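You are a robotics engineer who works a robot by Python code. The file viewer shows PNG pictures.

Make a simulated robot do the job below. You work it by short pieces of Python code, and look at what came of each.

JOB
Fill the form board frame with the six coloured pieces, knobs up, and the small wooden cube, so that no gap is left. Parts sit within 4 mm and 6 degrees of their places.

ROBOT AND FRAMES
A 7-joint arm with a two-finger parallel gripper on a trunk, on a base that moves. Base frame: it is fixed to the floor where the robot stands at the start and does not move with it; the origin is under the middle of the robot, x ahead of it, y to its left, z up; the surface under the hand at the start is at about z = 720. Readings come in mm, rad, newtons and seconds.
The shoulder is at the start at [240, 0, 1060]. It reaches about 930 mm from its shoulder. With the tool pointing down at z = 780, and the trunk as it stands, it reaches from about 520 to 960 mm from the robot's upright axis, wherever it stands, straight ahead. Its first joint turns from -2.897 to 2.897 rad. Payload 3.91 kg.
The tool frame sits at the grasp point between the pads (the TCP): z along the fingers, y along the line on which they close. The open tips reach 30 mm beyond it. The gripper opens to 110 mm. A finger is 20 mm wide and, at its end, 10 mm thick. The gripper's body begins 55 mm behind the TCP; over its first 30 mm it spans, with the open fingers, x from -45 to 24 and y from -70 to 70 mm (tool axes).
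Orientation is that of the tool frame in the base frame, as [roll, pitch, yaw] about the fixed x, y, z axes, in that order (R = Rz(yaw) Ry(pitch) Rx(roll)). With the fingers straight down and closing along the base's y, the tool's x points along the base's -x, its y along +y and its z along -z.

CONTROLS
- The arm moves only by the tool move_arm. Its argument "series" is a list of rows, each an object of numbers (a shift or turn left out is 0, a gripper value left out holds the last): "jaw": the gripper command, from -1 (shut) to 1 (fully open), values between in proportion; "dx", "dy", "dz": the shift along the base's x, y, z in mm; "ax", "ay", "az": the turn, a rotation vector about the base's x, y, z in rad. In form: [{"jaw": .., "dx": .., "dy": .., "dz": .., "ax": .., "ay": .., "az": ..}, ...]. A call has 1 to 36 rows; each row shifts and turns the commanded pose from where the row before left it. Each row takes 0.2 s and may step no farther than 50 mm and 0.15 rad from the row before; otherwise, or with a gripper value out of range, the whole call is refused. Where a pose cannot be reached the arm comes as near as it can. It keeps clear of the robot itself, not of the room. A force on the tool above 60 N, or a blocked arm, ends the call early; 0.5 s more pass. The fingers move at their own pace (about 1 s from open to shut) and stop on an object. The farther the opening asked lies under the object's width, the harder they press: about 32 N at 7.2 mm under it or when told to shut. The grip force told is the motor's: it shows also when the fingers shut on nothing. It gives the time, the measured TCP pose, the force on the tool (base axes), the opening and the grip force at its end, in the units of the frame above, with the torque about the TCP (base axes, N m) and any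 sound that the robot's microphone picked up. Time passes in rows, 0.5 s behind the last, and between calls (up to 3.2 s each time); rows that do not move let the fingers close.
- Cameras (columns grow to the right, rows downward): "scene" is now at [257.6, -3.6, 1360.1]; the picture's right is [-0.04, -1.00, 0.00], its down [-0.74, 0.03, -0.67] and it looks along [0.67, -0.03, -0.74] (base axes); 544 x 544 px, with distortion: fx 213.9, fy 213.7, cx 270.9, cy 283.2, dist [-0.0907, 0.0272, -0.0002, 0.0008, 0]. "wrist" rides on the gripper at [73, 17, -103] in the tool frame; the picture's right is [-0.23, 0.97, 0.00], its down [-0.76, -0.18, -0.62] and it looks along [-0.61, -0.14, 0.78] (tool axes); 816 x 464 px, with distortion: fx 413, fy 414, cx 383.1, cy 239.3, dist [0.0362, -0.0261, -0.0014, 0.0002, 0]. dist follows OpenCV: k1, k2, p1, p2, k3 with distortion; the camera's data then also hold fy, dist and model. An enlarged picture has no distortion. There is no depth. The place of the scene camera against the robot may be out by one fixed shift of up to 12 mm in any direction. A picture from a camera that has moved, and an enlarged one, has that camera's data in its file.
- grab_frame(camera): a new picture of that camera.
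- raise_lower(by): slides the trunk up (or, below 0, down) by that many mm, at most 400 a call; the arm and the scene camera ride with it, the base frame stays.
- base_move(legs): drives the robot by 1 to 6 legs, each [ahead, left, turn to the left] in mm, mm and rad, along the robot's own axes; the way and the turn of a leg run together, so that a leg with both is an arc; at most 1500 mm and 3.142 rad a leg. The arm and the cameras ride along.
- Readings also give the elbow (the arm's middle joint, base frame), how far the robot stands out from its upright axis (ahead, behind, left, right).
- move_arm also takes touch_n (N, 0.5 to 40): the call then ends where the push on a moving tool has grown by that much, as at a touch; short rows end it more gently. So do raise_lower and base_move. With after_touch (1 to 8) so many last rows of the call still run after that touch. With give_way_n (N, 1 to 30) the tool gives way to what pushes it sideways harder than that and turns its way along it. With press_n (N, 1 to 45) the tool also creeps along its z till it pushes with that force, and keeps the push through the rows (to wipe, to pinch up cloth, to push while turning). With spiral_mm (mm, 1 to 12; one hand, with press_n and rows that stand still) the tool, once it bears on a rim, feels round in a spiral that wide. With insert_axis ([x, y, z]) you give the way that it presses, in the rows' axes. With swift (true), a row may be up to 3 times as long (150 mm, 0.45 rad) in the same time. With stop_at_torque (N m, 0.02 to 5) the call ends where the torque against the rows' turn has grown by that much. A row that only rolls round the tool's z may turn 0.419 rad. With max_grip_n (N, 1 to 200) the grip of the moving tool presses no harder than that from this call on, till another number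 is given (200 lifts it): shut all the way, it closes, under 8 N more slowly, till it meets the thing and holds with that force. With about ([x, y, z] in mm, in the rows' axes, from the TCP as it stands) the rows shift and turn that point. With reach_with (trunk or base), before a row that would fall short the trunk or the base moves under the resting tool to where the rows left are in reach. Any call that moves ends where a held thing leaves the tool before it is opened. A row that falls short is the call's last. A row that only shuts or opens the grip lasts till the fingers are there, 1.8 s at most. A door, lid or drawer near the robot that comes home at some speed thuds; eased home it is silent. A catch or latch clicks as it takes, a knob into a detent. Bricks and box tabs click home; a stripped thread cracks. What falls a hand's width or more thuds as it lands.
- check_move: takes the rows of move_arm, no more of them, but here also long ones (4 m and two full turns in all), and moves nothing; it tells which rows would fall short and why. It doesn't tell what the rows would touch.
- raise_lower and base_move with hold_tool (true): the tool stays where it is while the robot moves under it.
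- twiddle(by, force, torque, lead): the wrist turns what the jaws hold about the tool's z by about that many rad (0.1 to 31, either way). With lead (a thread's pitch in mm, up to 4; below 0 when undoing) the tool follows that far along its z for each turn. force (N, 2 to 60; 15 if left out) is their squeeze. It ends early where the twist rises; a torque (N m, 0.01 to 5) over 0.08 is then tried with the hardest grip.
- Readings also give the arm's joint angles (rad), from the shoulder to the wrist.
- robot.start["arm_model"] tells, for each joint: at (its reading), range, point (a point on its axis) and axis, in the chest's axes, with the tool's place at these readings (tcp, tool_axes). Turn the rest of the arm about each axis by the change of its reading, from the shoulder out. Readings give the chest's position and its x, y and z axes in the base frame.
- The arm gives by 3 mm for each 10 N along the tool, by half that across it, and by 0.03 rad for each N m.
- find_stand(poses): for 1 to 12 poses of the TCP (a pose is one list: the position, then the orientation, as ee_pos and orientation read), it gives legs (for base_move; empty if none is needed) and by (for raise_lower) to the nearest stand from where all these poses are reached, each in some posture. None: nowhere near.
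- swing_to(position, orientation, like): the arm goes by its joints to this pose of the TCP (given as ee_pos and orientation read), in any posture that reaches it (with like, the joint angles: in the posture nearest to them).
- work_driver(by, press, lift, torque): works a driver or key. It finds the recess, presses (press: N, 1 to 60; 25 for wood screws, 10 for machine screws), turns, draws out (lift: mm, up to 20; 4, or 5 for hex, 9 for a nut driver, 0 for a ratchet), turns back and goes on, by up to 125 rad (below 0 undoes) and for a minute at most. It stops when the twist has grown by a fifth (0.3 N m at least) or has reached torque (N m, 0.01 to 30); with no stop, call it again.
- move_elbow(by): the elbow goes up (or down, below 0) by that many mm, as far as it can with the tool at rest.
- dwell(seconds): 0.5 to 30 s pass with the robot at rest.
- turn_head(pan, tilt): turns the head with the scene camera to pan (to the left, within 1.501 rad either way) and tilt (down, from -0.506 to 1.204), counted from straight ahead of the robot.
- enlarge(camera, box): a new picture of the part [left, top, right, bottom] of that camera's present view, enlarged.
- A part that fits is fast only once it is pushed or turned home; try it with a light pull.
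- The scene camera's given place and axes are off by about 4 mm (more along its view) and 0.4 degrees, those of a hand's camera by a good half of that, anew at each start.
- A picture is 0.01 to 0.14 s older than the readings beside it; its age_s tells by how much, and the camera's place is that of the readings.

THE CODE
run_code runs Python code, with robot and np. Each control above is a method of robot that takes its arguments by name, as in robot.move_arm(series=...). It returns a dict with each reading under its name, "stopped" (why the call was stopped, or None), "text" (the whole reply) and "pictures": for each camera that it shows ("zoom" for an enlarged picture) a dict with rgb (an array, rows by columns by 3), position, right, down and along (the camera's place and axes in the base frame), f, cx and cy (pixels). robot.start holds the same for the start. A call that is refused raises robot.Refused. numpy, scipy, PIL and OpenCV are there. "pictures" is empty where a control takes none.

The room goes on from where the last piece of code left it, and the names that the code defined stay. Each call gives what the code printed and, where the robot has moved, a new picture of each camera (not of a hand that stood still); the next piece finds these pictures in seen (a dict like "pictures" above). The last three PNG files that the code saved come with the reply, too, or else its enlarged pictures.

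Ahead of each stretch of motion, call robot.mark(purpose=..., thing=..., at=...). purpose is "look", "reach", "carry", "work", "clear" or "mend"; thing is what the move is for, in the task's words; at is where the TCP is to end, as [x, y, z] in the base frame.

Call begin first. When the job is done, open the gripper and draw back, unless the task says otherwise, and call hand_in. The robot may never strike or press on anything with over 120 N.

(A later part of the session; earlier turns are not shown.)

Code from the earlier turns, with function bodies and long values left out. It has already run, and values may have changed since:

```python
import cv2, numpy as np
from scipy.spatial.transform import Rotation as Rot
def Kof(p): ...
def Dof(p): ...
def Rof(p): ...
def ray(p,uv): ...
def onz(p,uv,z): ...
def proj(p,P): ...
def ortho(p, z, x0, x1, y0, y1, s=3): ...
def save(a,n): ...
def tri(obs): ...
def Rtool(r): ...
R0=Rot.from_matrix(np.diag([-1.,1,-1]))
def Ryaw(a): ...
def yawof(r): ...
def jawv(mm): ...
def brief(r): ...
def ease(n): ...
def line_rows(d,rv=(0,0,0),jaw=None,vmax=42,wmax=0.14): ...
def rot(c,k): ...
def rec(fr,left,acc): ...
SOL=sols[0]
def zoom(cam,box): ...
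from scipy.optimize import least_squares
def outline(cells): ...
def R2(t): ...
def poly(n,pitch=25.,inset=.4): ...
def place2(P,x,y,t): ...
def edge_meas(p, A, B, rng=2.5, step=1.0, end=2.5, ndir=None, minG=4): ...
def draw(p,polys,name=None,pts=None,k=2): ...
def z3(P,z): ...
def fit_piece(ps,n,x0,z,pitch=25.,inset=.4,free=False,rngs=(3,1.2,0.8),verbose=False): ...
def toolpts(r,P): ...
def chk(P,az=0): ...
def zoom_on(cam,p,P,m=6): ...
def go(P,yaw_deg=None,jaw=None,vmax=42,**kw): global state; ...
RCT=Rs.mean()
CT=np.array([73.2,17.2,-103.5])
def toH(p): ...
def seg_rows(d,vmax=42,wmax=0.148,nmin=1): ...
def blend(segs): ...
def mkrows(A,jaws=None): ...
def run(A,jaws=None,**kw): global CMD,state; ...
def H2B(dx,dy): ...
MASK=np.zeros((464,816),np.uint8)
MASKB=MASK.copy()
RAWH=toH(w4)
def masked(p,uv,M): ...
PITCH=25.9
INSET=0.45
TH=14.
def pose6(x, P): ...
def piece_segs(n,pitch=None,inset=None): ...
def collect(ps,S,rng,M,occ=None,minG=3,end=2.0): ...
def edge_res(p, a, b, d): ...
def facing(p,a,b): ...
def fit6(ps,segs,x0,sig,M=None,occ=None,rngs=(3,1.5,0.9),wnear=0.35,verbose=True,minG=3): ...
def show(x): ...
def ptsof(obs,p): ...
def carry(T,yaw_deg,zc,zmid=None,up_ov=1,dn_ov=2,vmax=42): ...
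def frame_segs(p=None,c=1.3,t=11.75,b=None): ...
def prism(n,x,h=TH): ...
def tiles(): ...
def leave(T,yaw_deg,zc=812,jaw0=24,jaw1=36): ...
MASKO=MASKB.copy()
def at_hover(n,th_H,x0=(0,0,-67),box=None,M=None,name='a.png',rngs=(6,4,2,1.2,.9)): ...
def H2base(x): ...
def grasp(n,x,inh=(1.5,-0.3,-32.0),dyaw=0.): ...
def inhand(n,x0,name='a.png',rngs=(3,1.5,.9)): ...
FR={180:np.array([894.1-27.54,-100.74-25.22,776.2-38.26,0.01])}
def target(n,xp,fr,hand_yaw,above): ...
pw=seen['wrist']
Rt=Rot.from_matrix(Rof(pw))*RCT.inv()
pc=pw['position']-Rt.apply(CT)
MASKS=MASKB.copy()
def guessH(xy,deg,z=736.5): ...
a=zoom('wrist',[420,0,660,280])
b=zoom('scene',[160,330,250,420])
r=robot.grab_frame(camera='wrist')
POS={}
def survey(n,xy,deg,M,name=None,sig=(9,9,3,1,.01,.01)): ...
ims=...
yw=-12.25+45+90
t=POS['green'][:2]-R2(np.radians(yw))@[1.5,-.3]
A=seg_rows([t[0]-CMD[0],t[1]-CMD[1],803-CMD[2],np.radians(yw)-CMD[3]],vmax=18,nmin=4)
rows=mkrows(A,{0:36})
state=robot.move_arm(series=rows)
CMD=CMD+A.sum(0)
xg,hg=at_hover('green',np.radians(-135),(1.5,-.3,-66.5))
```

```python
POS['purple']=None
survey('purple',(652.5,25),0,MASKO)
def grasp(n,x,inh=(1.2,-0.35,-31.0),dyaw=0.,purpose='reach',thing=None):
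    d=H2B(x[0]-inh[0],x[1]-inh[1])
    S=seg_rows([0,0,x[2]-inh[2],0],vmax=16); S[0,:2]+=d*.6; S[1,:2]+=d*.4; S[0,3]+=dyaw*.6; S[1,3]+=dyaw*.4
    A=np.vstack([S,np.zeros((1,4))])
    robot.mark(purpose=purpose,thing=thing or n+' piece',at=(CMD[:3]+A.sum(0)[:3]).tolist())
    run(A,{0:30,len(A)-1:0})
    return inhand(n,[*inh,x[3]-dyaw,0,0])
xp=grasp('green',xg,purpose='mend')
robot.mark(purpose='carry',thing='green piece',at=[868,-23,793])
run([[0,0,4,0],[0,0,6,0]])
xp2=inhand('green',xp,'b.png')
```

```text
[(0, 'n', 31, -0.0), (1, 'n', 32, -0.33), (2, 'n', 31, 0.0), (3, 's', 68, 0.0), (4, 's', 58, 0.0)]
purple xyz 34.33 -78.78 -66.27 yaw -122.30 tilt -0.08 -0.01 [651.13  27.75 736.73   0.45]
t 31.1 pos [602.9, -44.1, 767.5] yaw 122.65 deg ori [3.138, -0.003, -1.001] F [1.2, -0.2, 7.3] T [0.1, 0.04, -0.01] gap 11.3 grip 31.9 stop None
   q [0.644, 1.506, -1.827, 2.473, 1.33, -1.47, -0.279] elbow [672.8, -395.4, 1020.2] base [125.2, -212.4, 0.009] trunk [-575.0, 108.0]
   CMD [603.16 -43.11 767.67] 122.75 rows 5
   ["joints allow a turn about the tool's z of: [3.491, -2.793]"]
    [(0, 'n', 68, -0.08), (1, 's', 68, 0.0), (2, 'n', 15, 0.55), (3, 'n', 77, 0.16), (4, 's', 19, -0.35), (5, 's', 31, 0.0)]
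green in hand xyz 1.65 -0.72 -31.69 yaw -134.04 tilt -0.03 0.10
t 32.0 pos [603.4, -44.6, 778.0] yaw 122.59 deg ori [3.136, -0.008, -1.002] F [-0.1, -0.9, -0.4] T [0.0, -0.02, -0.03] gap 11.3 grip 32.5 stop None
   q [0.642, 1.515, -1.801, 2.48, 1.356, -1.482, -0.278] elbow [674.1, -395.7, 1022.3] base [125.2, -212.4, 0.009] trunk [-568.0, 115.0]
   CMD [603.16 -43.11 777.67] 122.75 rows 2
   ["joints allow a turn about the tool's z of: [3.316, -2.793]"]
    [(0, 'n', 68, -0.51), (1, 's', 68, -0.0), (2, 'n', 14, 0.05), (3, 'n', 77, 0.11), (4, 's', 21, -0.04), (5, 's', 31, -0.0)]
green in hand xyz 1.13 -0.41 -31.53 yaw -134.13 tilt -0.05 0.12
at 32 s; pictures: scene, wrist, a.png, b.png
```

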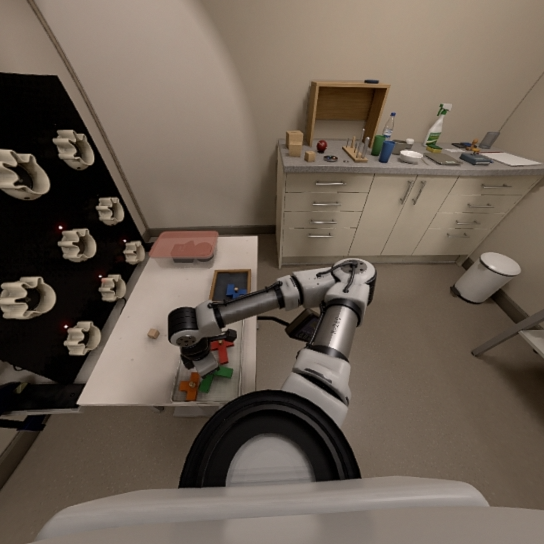

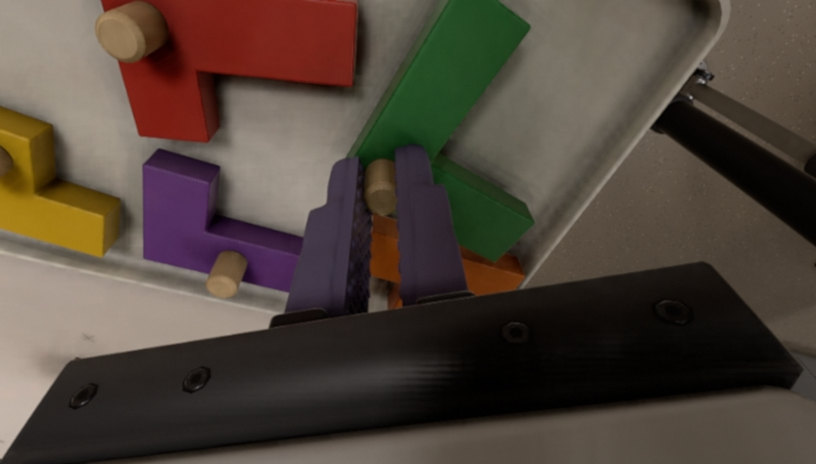

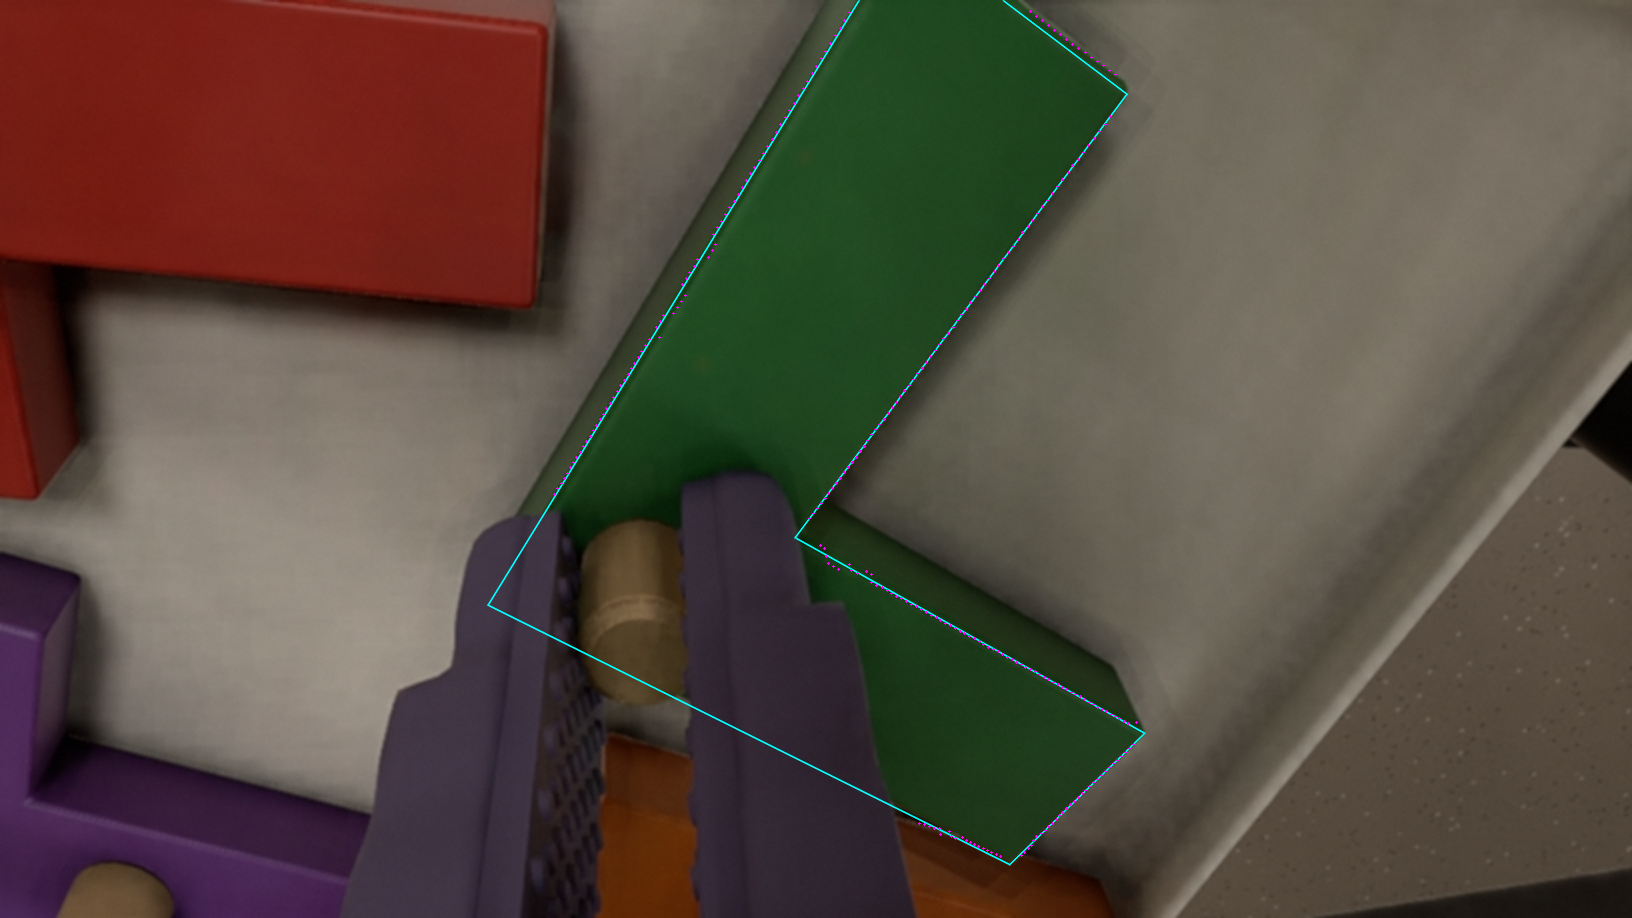

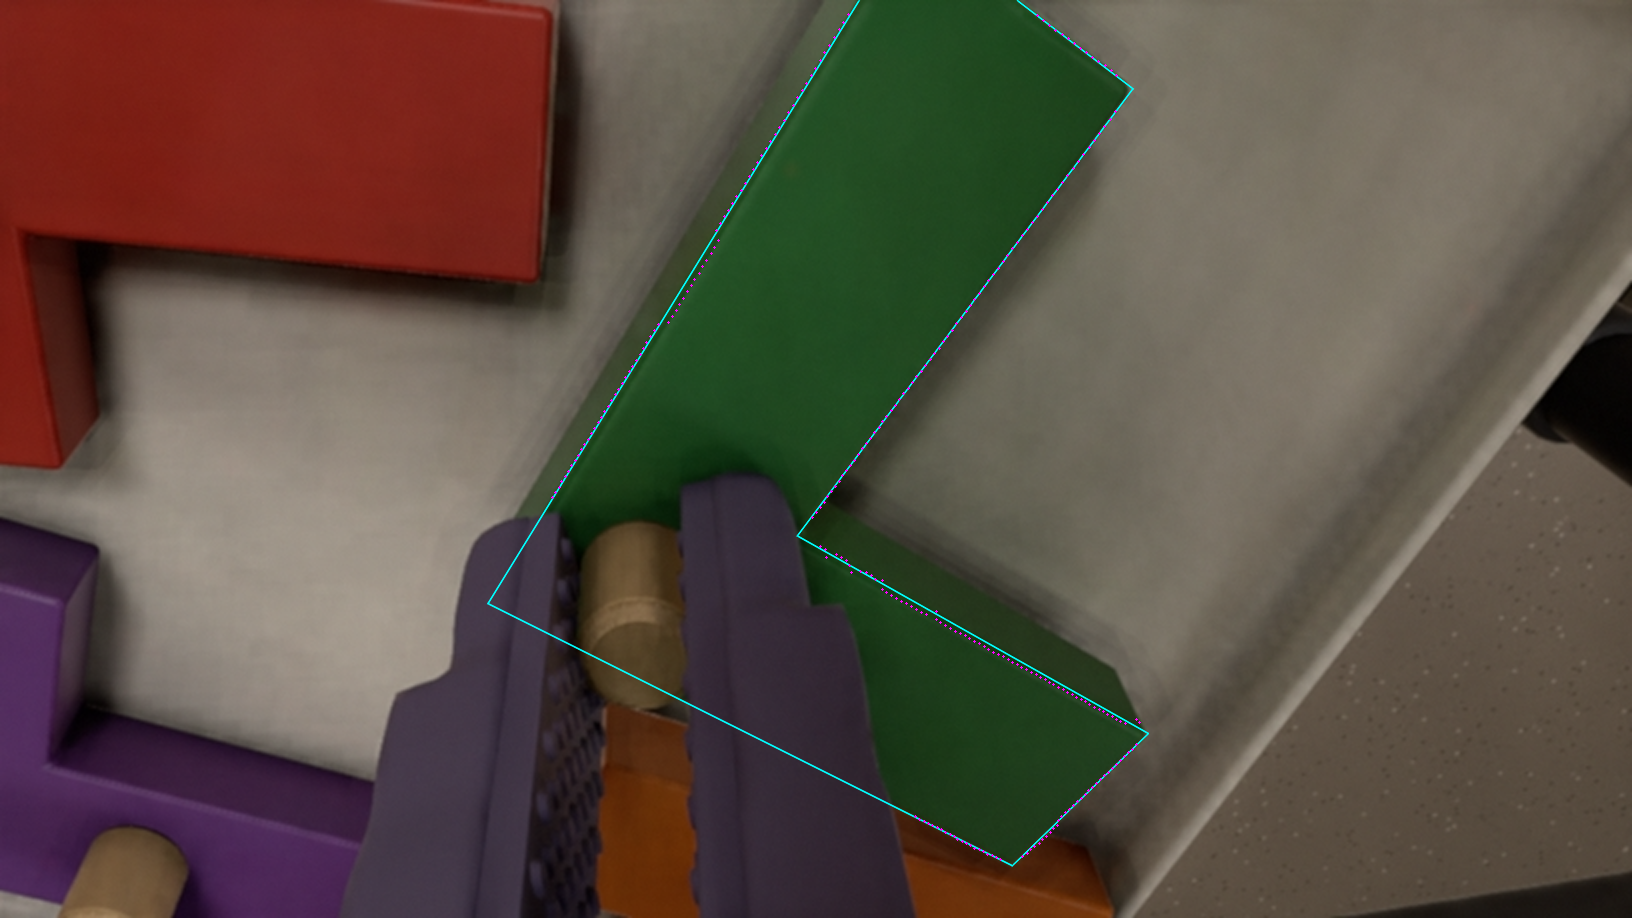

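```python
xp=xp2
AX=np.array([1.9,-.2])
FRT=FR[180]+[1.9,-.2,0,0]
def target(n,xp,fr,hand_yaw,above):
    k,(i,j)=SOL[n]
    yaw=fr[3]+90*k-np.degrees(xp[3]); yaw=hand_yaw+(yaw-hand_yaw+180)%360-180
    c=fr[:2]+R2(np.radians(fr[3]))@[i*PITCH,j*PITCH]-R2(np.radians(yaw))@(xp[:2]-AX)
    return [float(c[0]),float(c[1]),float(fr[2]+5+14.5+above-xp[2])],yaw
T,yw=target('green',xp,FRT,225,4); print(T,yw)
A=carry(T,yw,815,dn_ov=1,vmax=32)
c=robot.check_move(series=mkrows(A))['text']; print(len(A),c)
if c.startswith('every'):
    robot.mark(purpose='carry',thing='green piece',at=T); run(A)
```

```text
[868.0335453901802, -23.24878174471735, 792.966100341224] 224.14273623489441
17 every row is in reach
t 35.8 pos [869.1, -24.9, 792.5] yaw -136.11 deg ori [3.138, 0.002, 0.766] F [-0.2, -1.0, -0.4] T [0.01, 0.02, 0.0] gap 11.3 grip 32.0 stop None
   q [0.475, 1.504, -1.702, 1.637, 1.492, -1.447, -2.726] elbow [699.7, -336.2, 1048.7] base [125.2, -212.4, 0.009] trunk [-575.0, 107.0]
   CMD [868.03 -23.25 792.97] 224.14 rows 17
   ["joints allow a turn about the tool's z of: [5.76, -0.175]"]
at 36 s; pictures: scene, wrist
```

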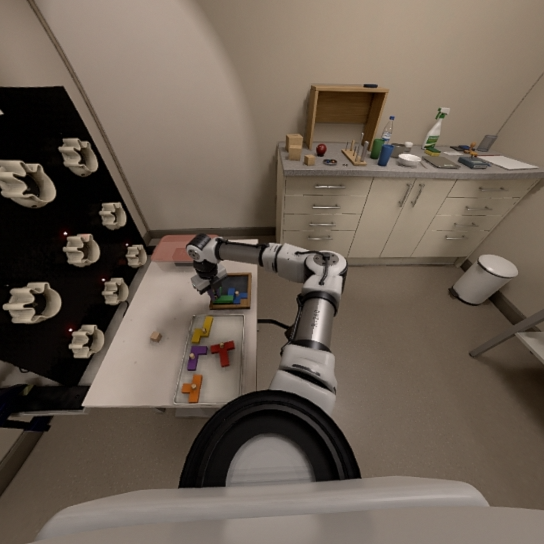

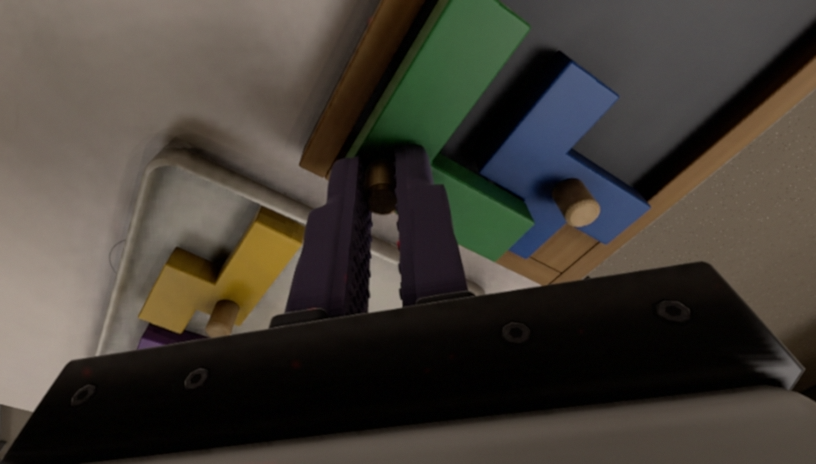

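```python
def fit6(ps,segs,x0,sig,M=None,occ=None,rngs=(3,1.5,0.9),wnear=0.6,verbose=True,minG=3,dead=(-.6,.08),xs=None):
    x0=np.array(x0,float); x=x0.copy() if xs is None else np.array(xs,float); sig=np.array(sig,float)
    SS=lambda x: pose6(x,segs.reshape(-1,3)).reshape(-1,2,3)
    for rng in rngs:
        obs=collect(ps,SS(x),rng,M,occ,minG,end=1.5); S=SS(x); N=[facing(p,*S[i]) for p,i,_,_ in obs]
        fs=.15 if rng<2 else .4
        def res(x,sep=False):
            S=SS(x); r=[edge_res(p,*S[i],d) for p,i,_,d in obs]
            if sep: return r
            r=[(q-.85*np.clip(q,*dead)) if nr else q for q,nr in zip(r,N)]
            return np.r_[np.concatenate([(wnear if nr else 1)*np.sign(q)*np.sqrt(np.log1p((q/fs)**2))*.25 for nr,q in zip(N,r)]),(x-x0)/sig]
        x=least_squares(res,x,x_scale=[1,1,1,.02,.02,.02]).x
    if verbose: print('   ',[(i,'n' if nr else 's',len(r),round(float(np.median(r)),2)) for (p,i,_,_),r,nr in zip(obs,res(x,True),N)])
    return x,SS(x),obs
def knob(x):
    a=np.linspace(0,6.28,16); q=np.c_[np.cos(a),np.sin(a)]*6.8
    return [pose6(x,np.vstack([z3(q,0),z3(q,19)]))]
def predF():
    q=R2(-CMD[3])@(FRT[:2]-CMD[:2])+AX
    return np.array([q[0],q[1],FRT[2]-CMD[2],np.radians(FRT[3])-CMD[3],0,0])
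def compose(xf,rel):
    c=pose6(xf,np.array([rel[:3]]))[0]; return np.r_[c,xf[3]+rel[3],xf[4],xf[5]]
def relto(xf,x):
    Rf=Rot.from_rotvec([xf[4],xf[5],0])*Rot.from_rotvec([0,0,xf[3]])
    return np.r_[Rf.inv().apply(x[:3]-xf[:3]),x[3]-xf[3]]
def nominal(n):
    k,(i,j)=SOL[n]; return np.array([i*PITCH,j*PITCH,0,k*np.pi/2])
def dev(n,rel):
    d=rel-nominal(n); d[3]=np.degrees((d[3]+np.pi)%(2*np.pi)-np.pi); return d
PLACED={'blue':nominal('blue')+[-.5,-.4,4.8,0]}
def look(n,xp,xf0=None,M=None,boxes=([0,0,300,300],[270,0,570,300],[520,0,816,300]),rngs=(4,3,1.5,.9),zfree=3):
    M=MASK if M is None else M
    Hs=[toH(zoom('wrist',b)) for b in boxes]
    xf0=predF() if xf0 is None else xf0
    if n: xp=inhand(n,xp,None,rngs=(1.5,.9)); occ0=prism(n,xp,TH if n!='cube' else 25)
    else: occ0=[]
    xf=xf0.copy()
    for it,rg in enumerate((rngs,(1.5,.9))):
        occ=occ0+sum([prism(m,compose(xf,r),5)+knob(compose(xf,r)) for m,r in PLACED.items()],[])
        xf,Sf,of=fit6(Hs,frame_segs(),np.r_[xf[:4],0,0],[9,9,9,1,.006,.006],M,occ,rngs=rg,dead=(-.35,.15),verbose=it==1,xs=xf)
    print('frame',show(xf),' predicted',show(xf0))
    SS=list(Sf); ob=list(of); out={}
    for m,r in PLACED.items():
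        x0=compose(xf,r)
        occ=occ0+sum([knob(compose(xf,r2)) for r2 in PLACED.values()],[])
        try: x,S,o=fit6(Hs,piece_segs(m),x0,[1,1,zfree,.02,.001,.001],M,occ,rngs=(1.0,.7))
        except Exception as e: print(m,'not seen'); continue
        out[m]=relto(xf,x); print(m,'dev',dev(m,out[m])); SS+=list(S); ob+=o
    if n:
        rel=relto(xf,xp); print('HELD',n,'dev',dev(n,rel),'rel tilt',np.degrees(xp[4:]-xf[4:]))
        S=pose6(xp,piece_segs(n).reshape(-1,3)).reshape(-1,2,3); SS+=list(S)
    for k,h in enumerate(Hs): draw(h,SS,'abc'[k]+'.png',ptsof(ob,h))
    return xp,xf,out
xp,xf,out=look('green',xp,boxes=([270,0,560,280],[480,40,760,290],[600,0,816,220]))
```

```text
[(0, 'n', 67, -0.36), (1, 's', 68, -0.0), (2, 'n', 16, 0.05), (3, 'n', 77, -0.65), (4, 's', 22, 0.01), (5, 's', 32, 0.04)]
green in hand xyz 1.90 -0.61 -31.81 yaw -133.60 tilt -0.03 0.11
    [(1, 's', 90, 0.0), (3, 'n', 9, -0.4), (6, 's', 62, -0.05), (8, 'n', 98, 0.7), (9, 's', 45, -0.0), (1, 's', 15, 0.1), (3, 'n', 104, -0.35), (6, 's', 163, -0.05), (9, 's', 38, -0.0), (3, 'n', 104, -0.3), (6, 's', 104, 0.05)]
frame xyz 72.39 73.12 -54.11 yaw -223.82 tilt -0.19 0.28  predicted xyz 73.27 73.95 -55.03 yaw -224.13 tilt 0.00 0.00
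    [(0, 'n', 69, -0.52), (1, 's', 33, -0.09), (3, 's', 12, -0.01), (4, 's', 33, 0.01), (5, 's', 21, 0.07), (6, 's', 32, 0.03), (7, 'n', 70, -0.5), (8, 's', 33, -0.16), (9, 'n', 32, -0.63), (0, 'n', 69, -0.57), (1, 's', 33, -0.09), (3, 's', 13, -0.01), (4, 's', 33, 0.01), (5, 's', 22, 0.05), (6, 's', 32, 0.08), (7, 'n', 70, -0.55), (8, 's', 33, -0.16), (9, 'n', 32, -0.63), (0, 'n', 69, -0.58), (1, 's', 33, -0.09), (6, 's', 9, 0.08), (7, 'n', 70, -0.6), (8, 's', 33, -0.06), (9, 'n', 32, -0.63)]
blue dev [-0.5  -0.29  5.25 -0.08]
HELD green dev [-0.17 -1.47 21.7   0.23] rel tilt [ 0.16 -0.17]
at 36 s; pictures: a.png, b.png, c.png
```

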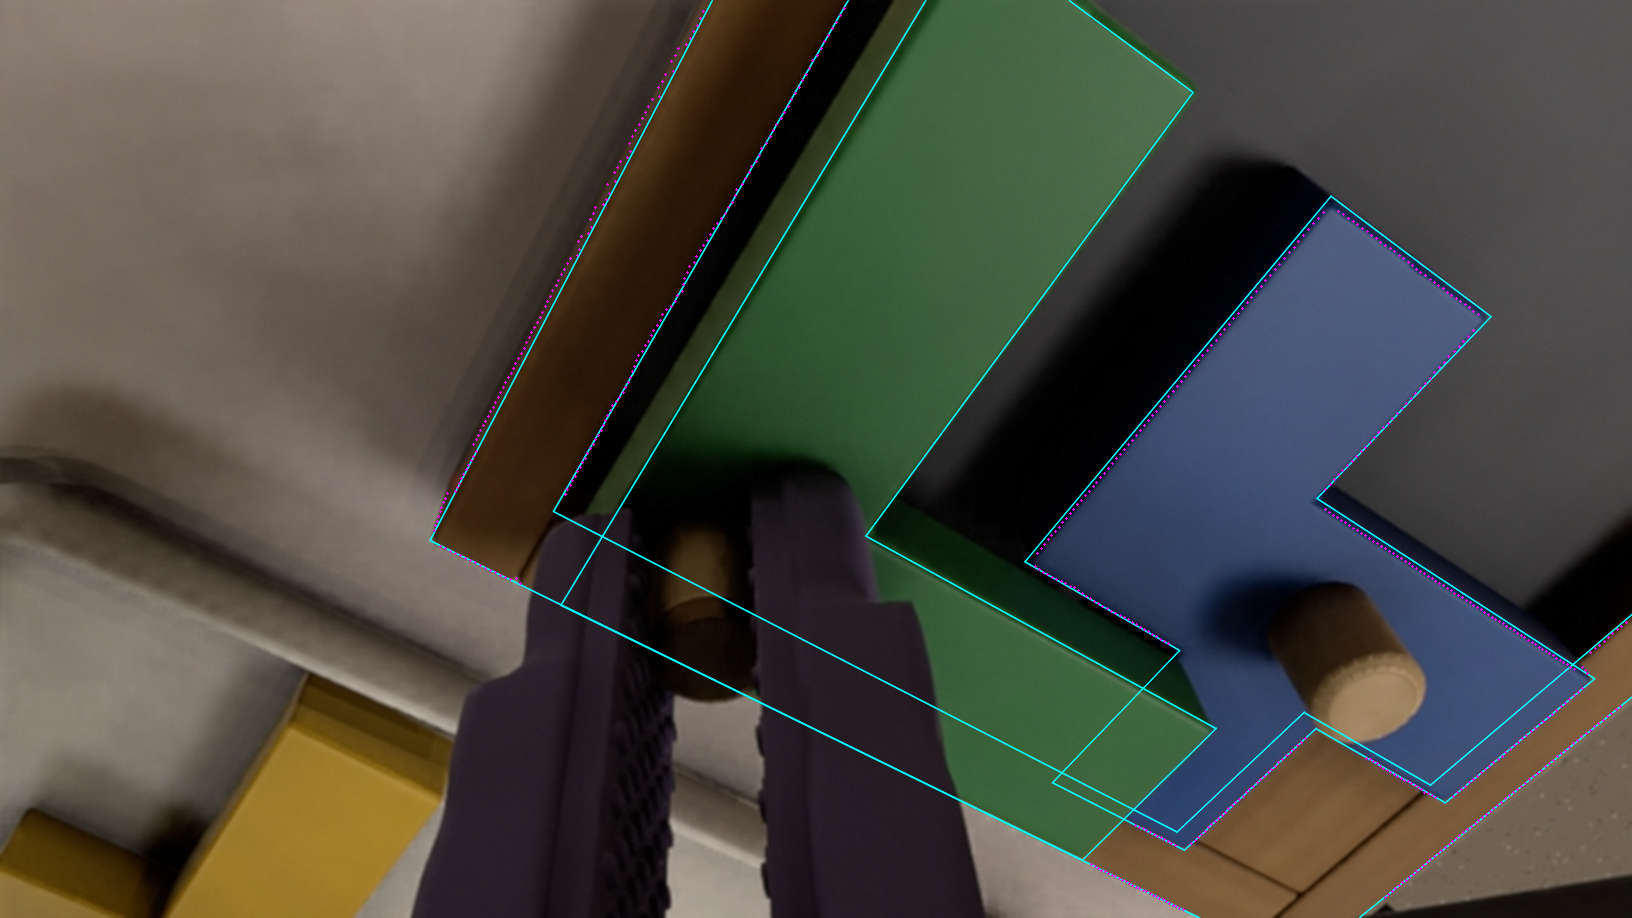

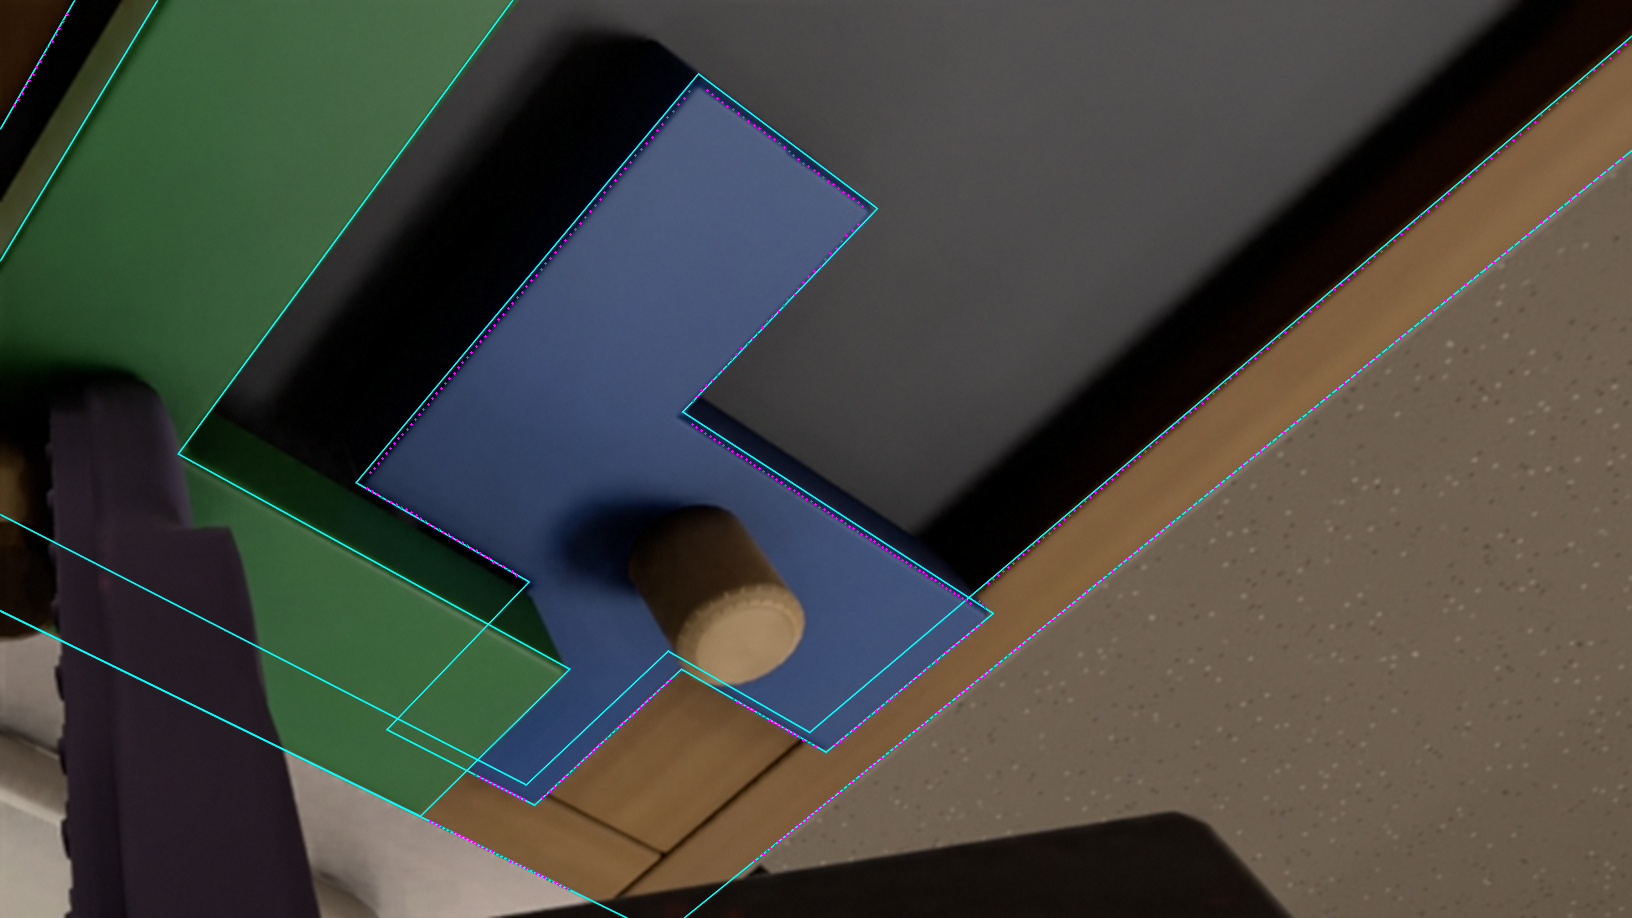

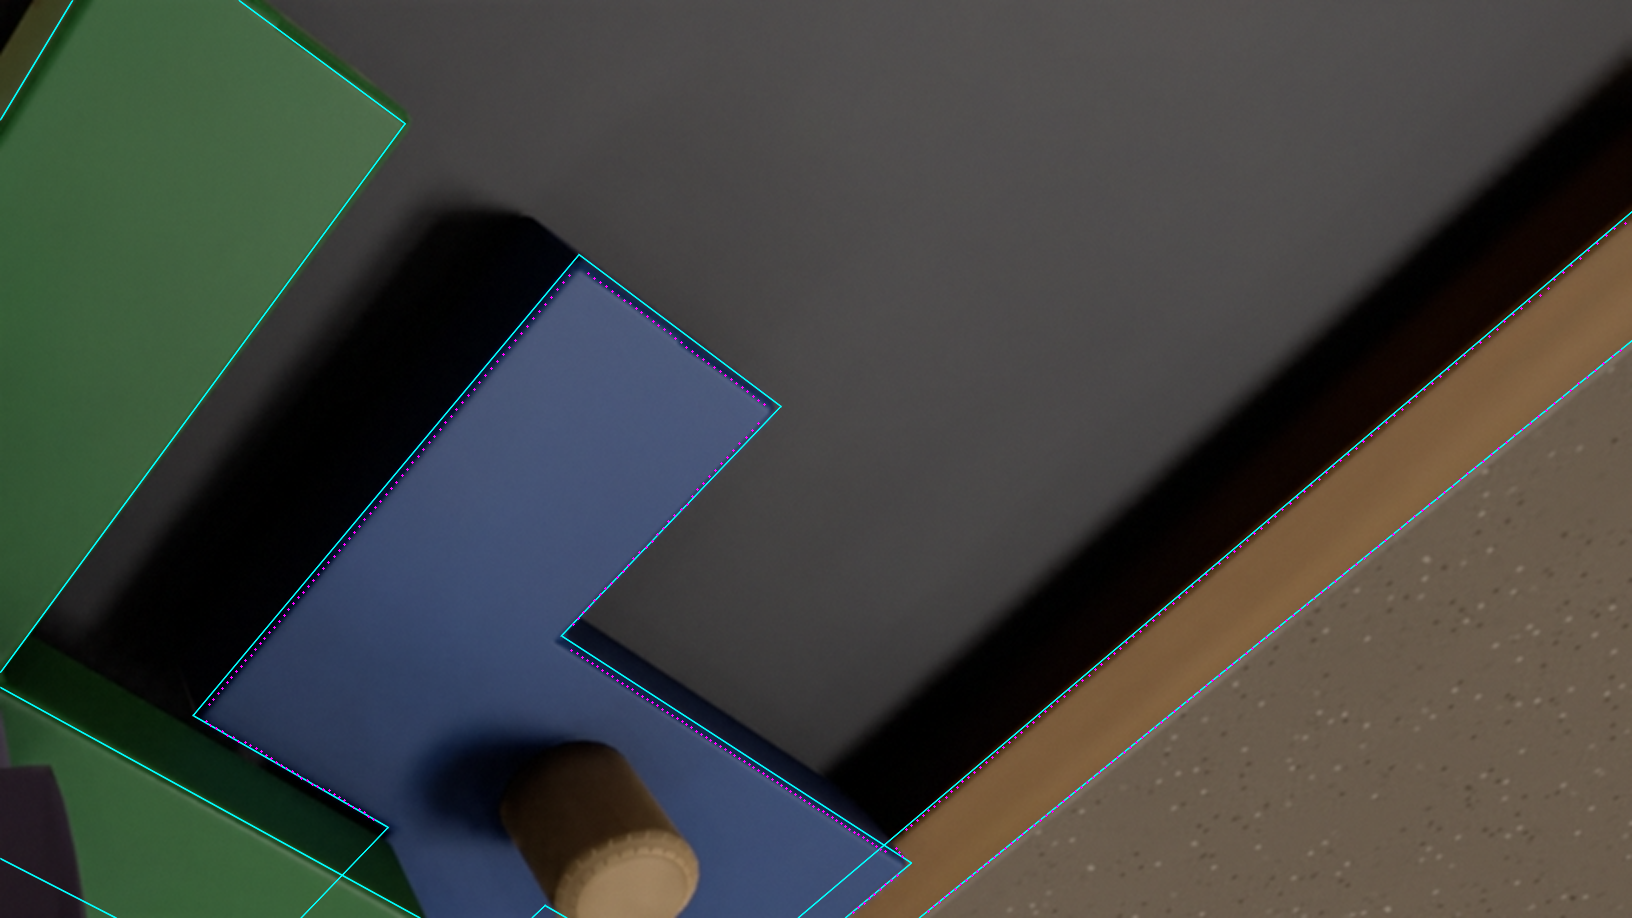

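```python
def prism_lines(n,x,h):
    P=z3(poly(n,PITCH,INSET),0); T=pose6(x,P); B=pose6(x,P-[0,0,h])
    return [T,B]+[np.array([a,b]) for a,b in zip(T,B)]
za=toH(zoom('wrist',[410,0,546,76])); zb=toH(zoom('wrist',[420,150,556,270])); zc=toH(zoom('wrist',[330,60,466,165]))
def bright(p,g=.6): 
    q=dict(p); q['rgb']=(255*(p['rgb']/255.)**g).astype(np.uint8); return q
rowsI=[np.hstack([draw(bright(z),prism_lines('green',x_,15),k=1) for x_ in (xp2,xp)]) for z in (za,zb,zc)]
save(np.vstack(rowsI),'a.png')
```

```text
at 36 s; pictures: a.png
```

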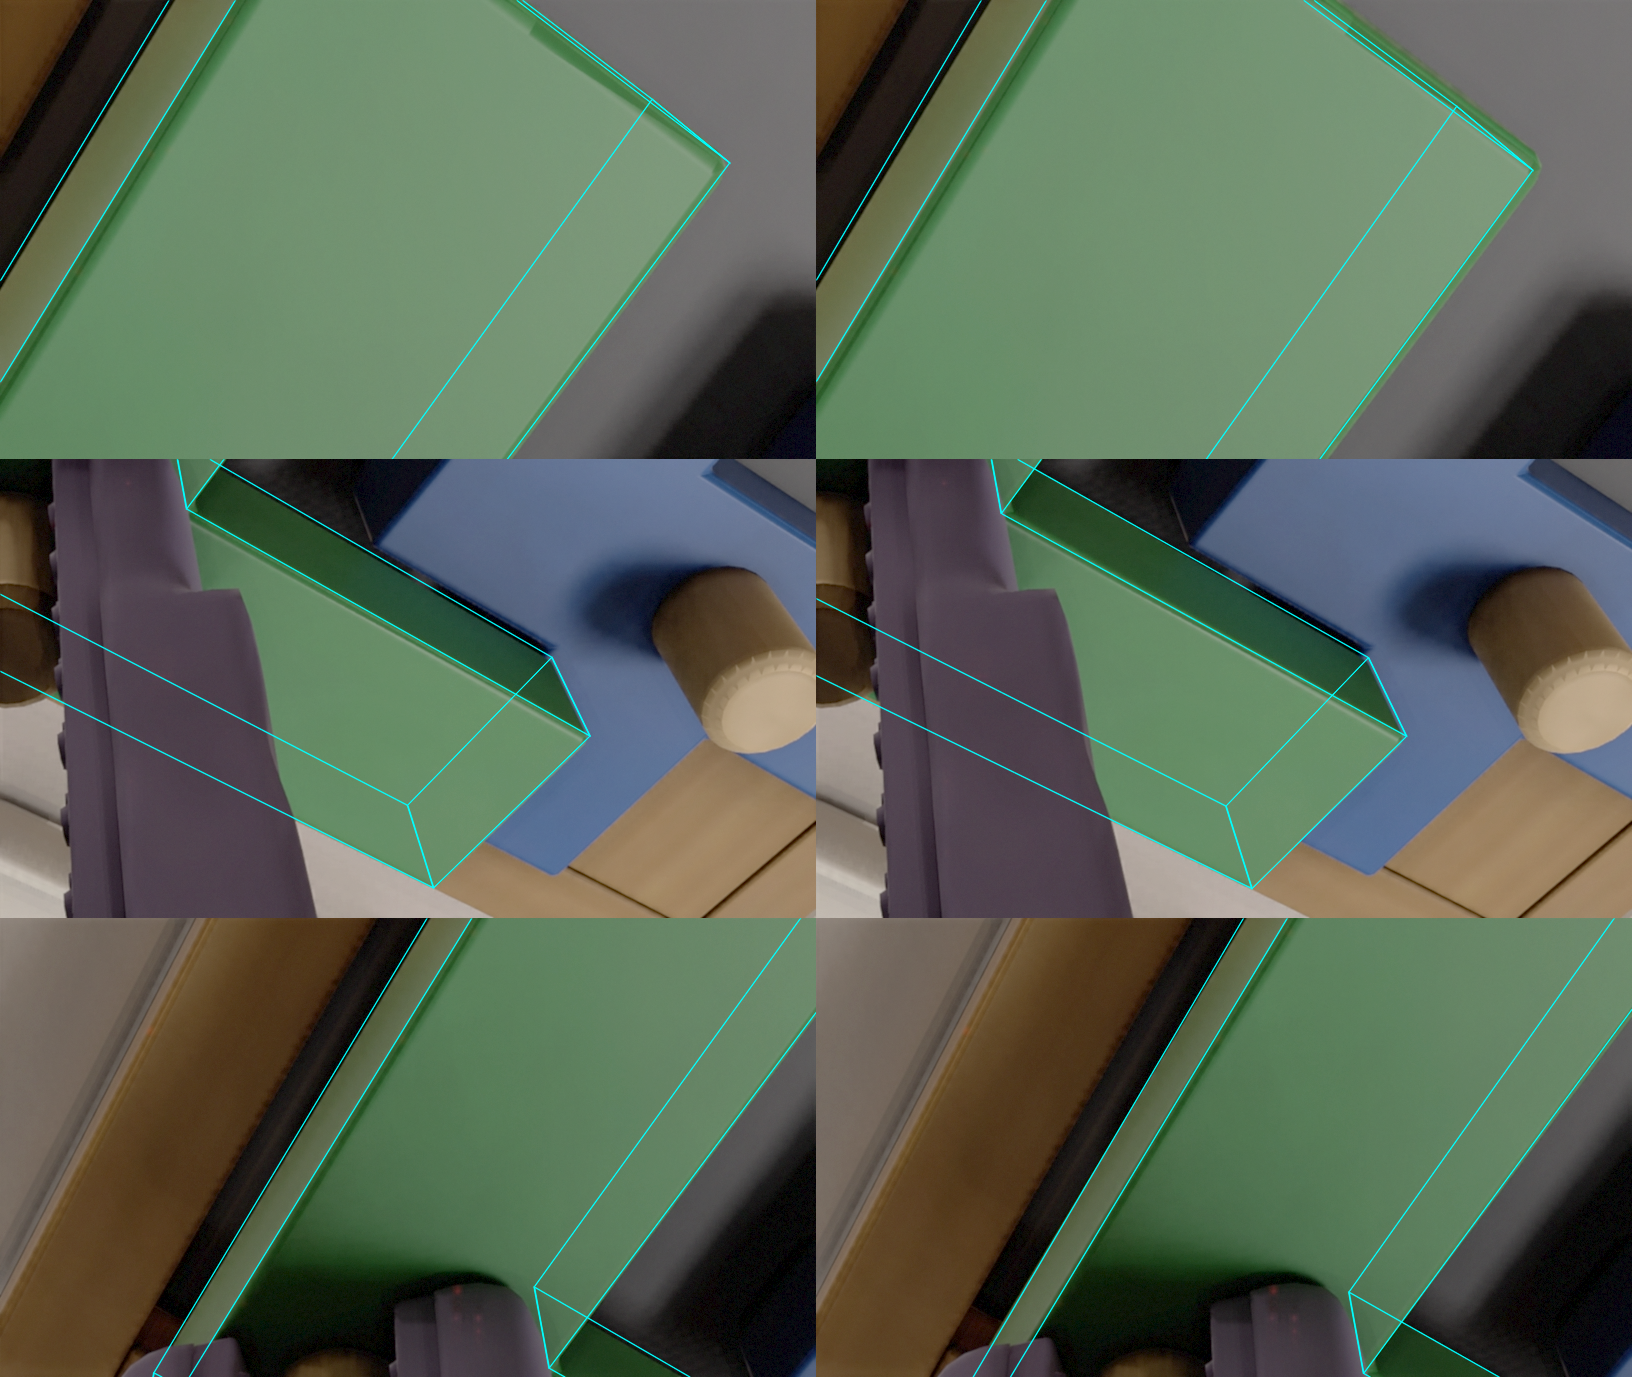

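```python
xp=xp2; TH=15.
PLACED['blue']=out['blue']
def corr(n,xp,xf,want):
    # base-frame step (dx,dy,0,dyaw) that brings the held piece to the wanted deviation
    dv=dev(n,relto(xf,xp)); e=np.array(want[:2])-dv[:2]; dyaw=np.radians(want[2]-dv[3])
    eH=R2(xf[3])@e-(R2(dyaw)-np.eye(2))@(xp[:2]-AX)
    d=H2B(*eH); print('dev',dv,'step',d,'%.2f'%np.degrees(dyaw)); return np.array([d[0],d[1],0,dyaw]),dv
def look(n,xp,xf0=None,M=None,boxes=([0,0,300,300],[270,0,570,300],[520,0,816,300]),rngs=(4,3,1.5,.9),zfree=.3,pics=True,verbose=True):
    M=MASK if M is None else M
    Hs=[toH(zoom('wrist',b)) for b in boxes]
    xf0=predF() if xf0 is None else xf0
    occ0=prism(n,xp,TH if n!='cube' else 25) if n else []
    xf=xf0.copy()
    for it,rg in enumerate((rngs,(1.5,.9))):
        occ=occ0+sum([prism(m,compose(xf,r),5)+knob(compose(xf,r)) for m,r in PLACED.items()],[])
        xf,Sf,of=fit6(Hs,frame_segs(),np.r_[xf[:4],0,0],[9,9,9,1,.006,.006],M,occ,rngs=rg,dead=(-.35,.15),verbose=verbose and it==1,xs=xf)
    print('frame',show(xf),' predicted',show(xf0))
    SS=list(Sf); ob=list(of); out={}
    for m,r in PLACED.items():
        x0=compose(xf,r)
        occ=occ0+sum([knob(compose(xf,r2)) for r2 in PLACED.values()],[])
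        try: x,S,o=fit6(Hs,piece_segs(m),x0,[1,1,zfree,.02,.001,.001],M,occ,rngs=(1.0,.7),verbose=verbose)
        except Exception as e: print(m,'not seen'); continue
        out[m]=relto(xf,x); print(m,'dev',dev(m,out[m])); SS+=list(S); ob+=o
    if n:
        print('HELD',n,'dev',dev(n,relto(xf,xp)),'rel tilt',np.degrees(xp[4:]-xf[4:]))
        SS+=list(pose6(xp,piece_segs(n).reshape(-1,3)).reshape(-1,2,3))
    if pics:
        for k,h in enumerate(Hs): draw(bright(h,.75),SS,'abc'[k]+'.png',ptsof(ob,h))
    else: save(np.vstack([draw(bright(h,.75),SS,None,None,k=1) for h in Hs]),'a.png')
    return xf,out
def moved(xf,s):
    # the frame's pose in the hand's frame after a base-frame step s (CMD already updated)
    q=R2(-s[3])@(xf[:2]-AX)+AX-R2(-CMD[3])@s[:2]; return np.r_[q,xf[2]-s[2],xf[3]-s[3],xf[4:]]
s,dv=corr('green',xp,xf,(-.35,.1,0))
s[2]=-0.7
robot.mark(purpose='carry',thing='green piece',at=(CMD[:3]+s[:3]+[0,0,-16]).tolist())
run([s]); BX=([270,0,560,280],[480,40,760,290],[600,0,816,220])
xf,out=look('green',xp,moved(xf,s),boxes=BX,rngs=(2,1.2),pics=False,verbose=False)
```

```text
dev [ 0.52 -1.07 21.98 -0.31] step [-0.87  1.17] 0.31
t 36.2 pos [867.9, -23.2, 790.8] yaw -136.23 deg ori [3.138, 0.0, 0.764] F [0.0, 0.1, 0.0] T [0.01, -0.01, 0.01] gap 11.3 grip 32.0 stop None
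   q [0.475, 1.503, -1.702, 1.641, 1.491, -1.447, -2.723] elbow [698.9, -338.4, 1044.8] base [125.2, -212.4, 0.009] trunk [-589.0, 93.0]
   CMD [867.16 -22.08 792.27] 224.45 rows 1
   ["joints allow a turn about the tool's z of: [5.934, -0.175]"]
frame xyz 71.72 74.25 -53.18 yaw -223.79 tilt -0.17 0.27  predicted xyz 72.97 74.19 -53.41 yaw -224.13 tilt -0.19 0.28
blue dev [-0.64 -0.55  5.12 -0.13]
HELD green dev [-0.68 -0.74 21.09 -0.34] rel tilt [ 0.12 -0.15]
at 36 s; pictures: scene, wrist, a.png
```

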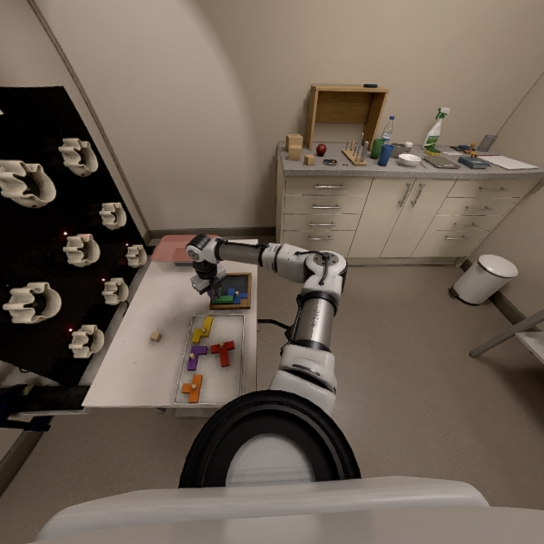

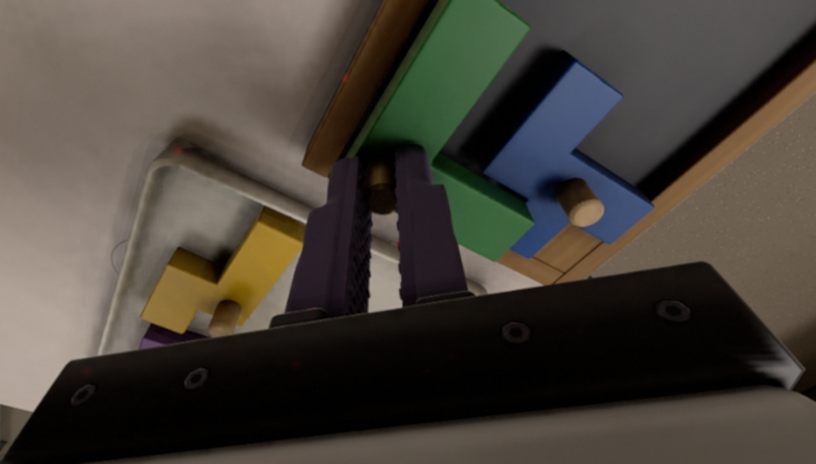

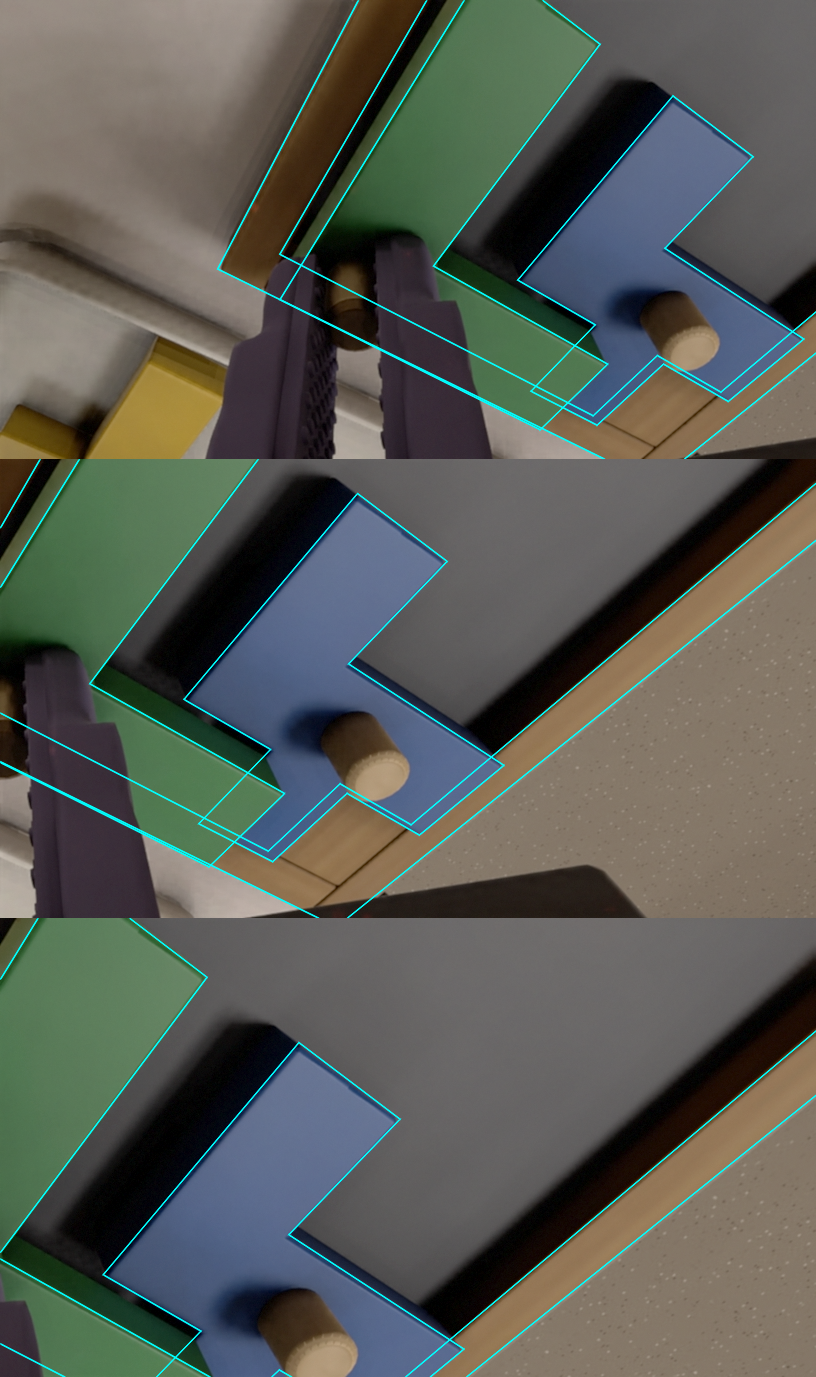

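```python
s,dv=corr('green',xp,xf,(-.4,-.05,-0.05))
run([s])
xf,out=look('green',xp,moved(xf,s),boxes=BX,rngs=(2,1.2),pics=False,verbose=True)
```

```text
dev [-0.68 -0.74 21.09 -0.34] step [0.28 0.69] 0.29
t 36.7 pos [867.7, -22.1, 792.6] yaw -135.71 deg ori [3.138, 0.001, 0.773] F [0.1, 0.4, -0.3] T [0.01, 0.01, -0.04] gap 11.3 grip 32.0 stop None
   q [0.471, 1.503, -1.702, 1.639, 1.491, -1.447, -2.731] elbow [701.0, -338.0, 1045.1] base [125.2, -212.4, 0.009] trunk [-589.0, 93.0]
   CMD [867.44 -21.39 792.27] 224.74 rows 1
   ["joints allow a turn about the tool's z of: [5.934, -0.175]"]
    [(1, 's', 81, -0.0), (3, 'n', 5, -0.5), (6, 's', 56, -0.05), (8, 'n', 98, 0.12), (9, 's', 43, 0.0), (1, 's', 21, 0.09), (3, 'n', 100, -0.4), (6, 's', 155, -0.05), (9, 's', 37, 0.0), (3, 'n', 100, -0.38), (6, 's', 98, 0.0)]
frame xyz 73.00 74.38 -52.87 yaw -224.35 tilt -0.17 0.30  predicted xyz 72.78 74.19 -53.18 yaw -224.08 tilt -0.17 0.27
    [(0, 'n', 69, -0.48), (1, 's', 27, -0.05), (3, 's', 16, -0.04), (4, 's', 33, 0.01), (5, 's', 21, 0.07), (6, 's', 32, -0.02), (7, 'n', 70, -0.55), (8, 's', 33, -0.14), (9, 'n', 32, -0.28), (0, 'n', 69, -0.53), (1, 's', 28, -0.06), (3, 's', 16, -0.04), (4, 's', 33, 0.06), (5, 's', 21, 0.07), (6, 's', 32, -0.02), (7, 'n', 70, -0.55), (8, 's', 33, -0.04), (9, 'n', 32, -0.28), (0, 'n', 69, -0.47), (1, 's', 33, -0.05), (6, 's', 6, 0.01), (7, 'n', 70, -0.6), (8, 's', 33, -0.04), (9, 'n', 32, -0.28)]
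blue dev [-0.63 -0.61  5.11 -0.11]
HELD green dev [-0.85  0.25 20.75  0.22] rel tilt [ 0.13 -0.18]
at 37 s; pictures: scene, wrist, a.png
```

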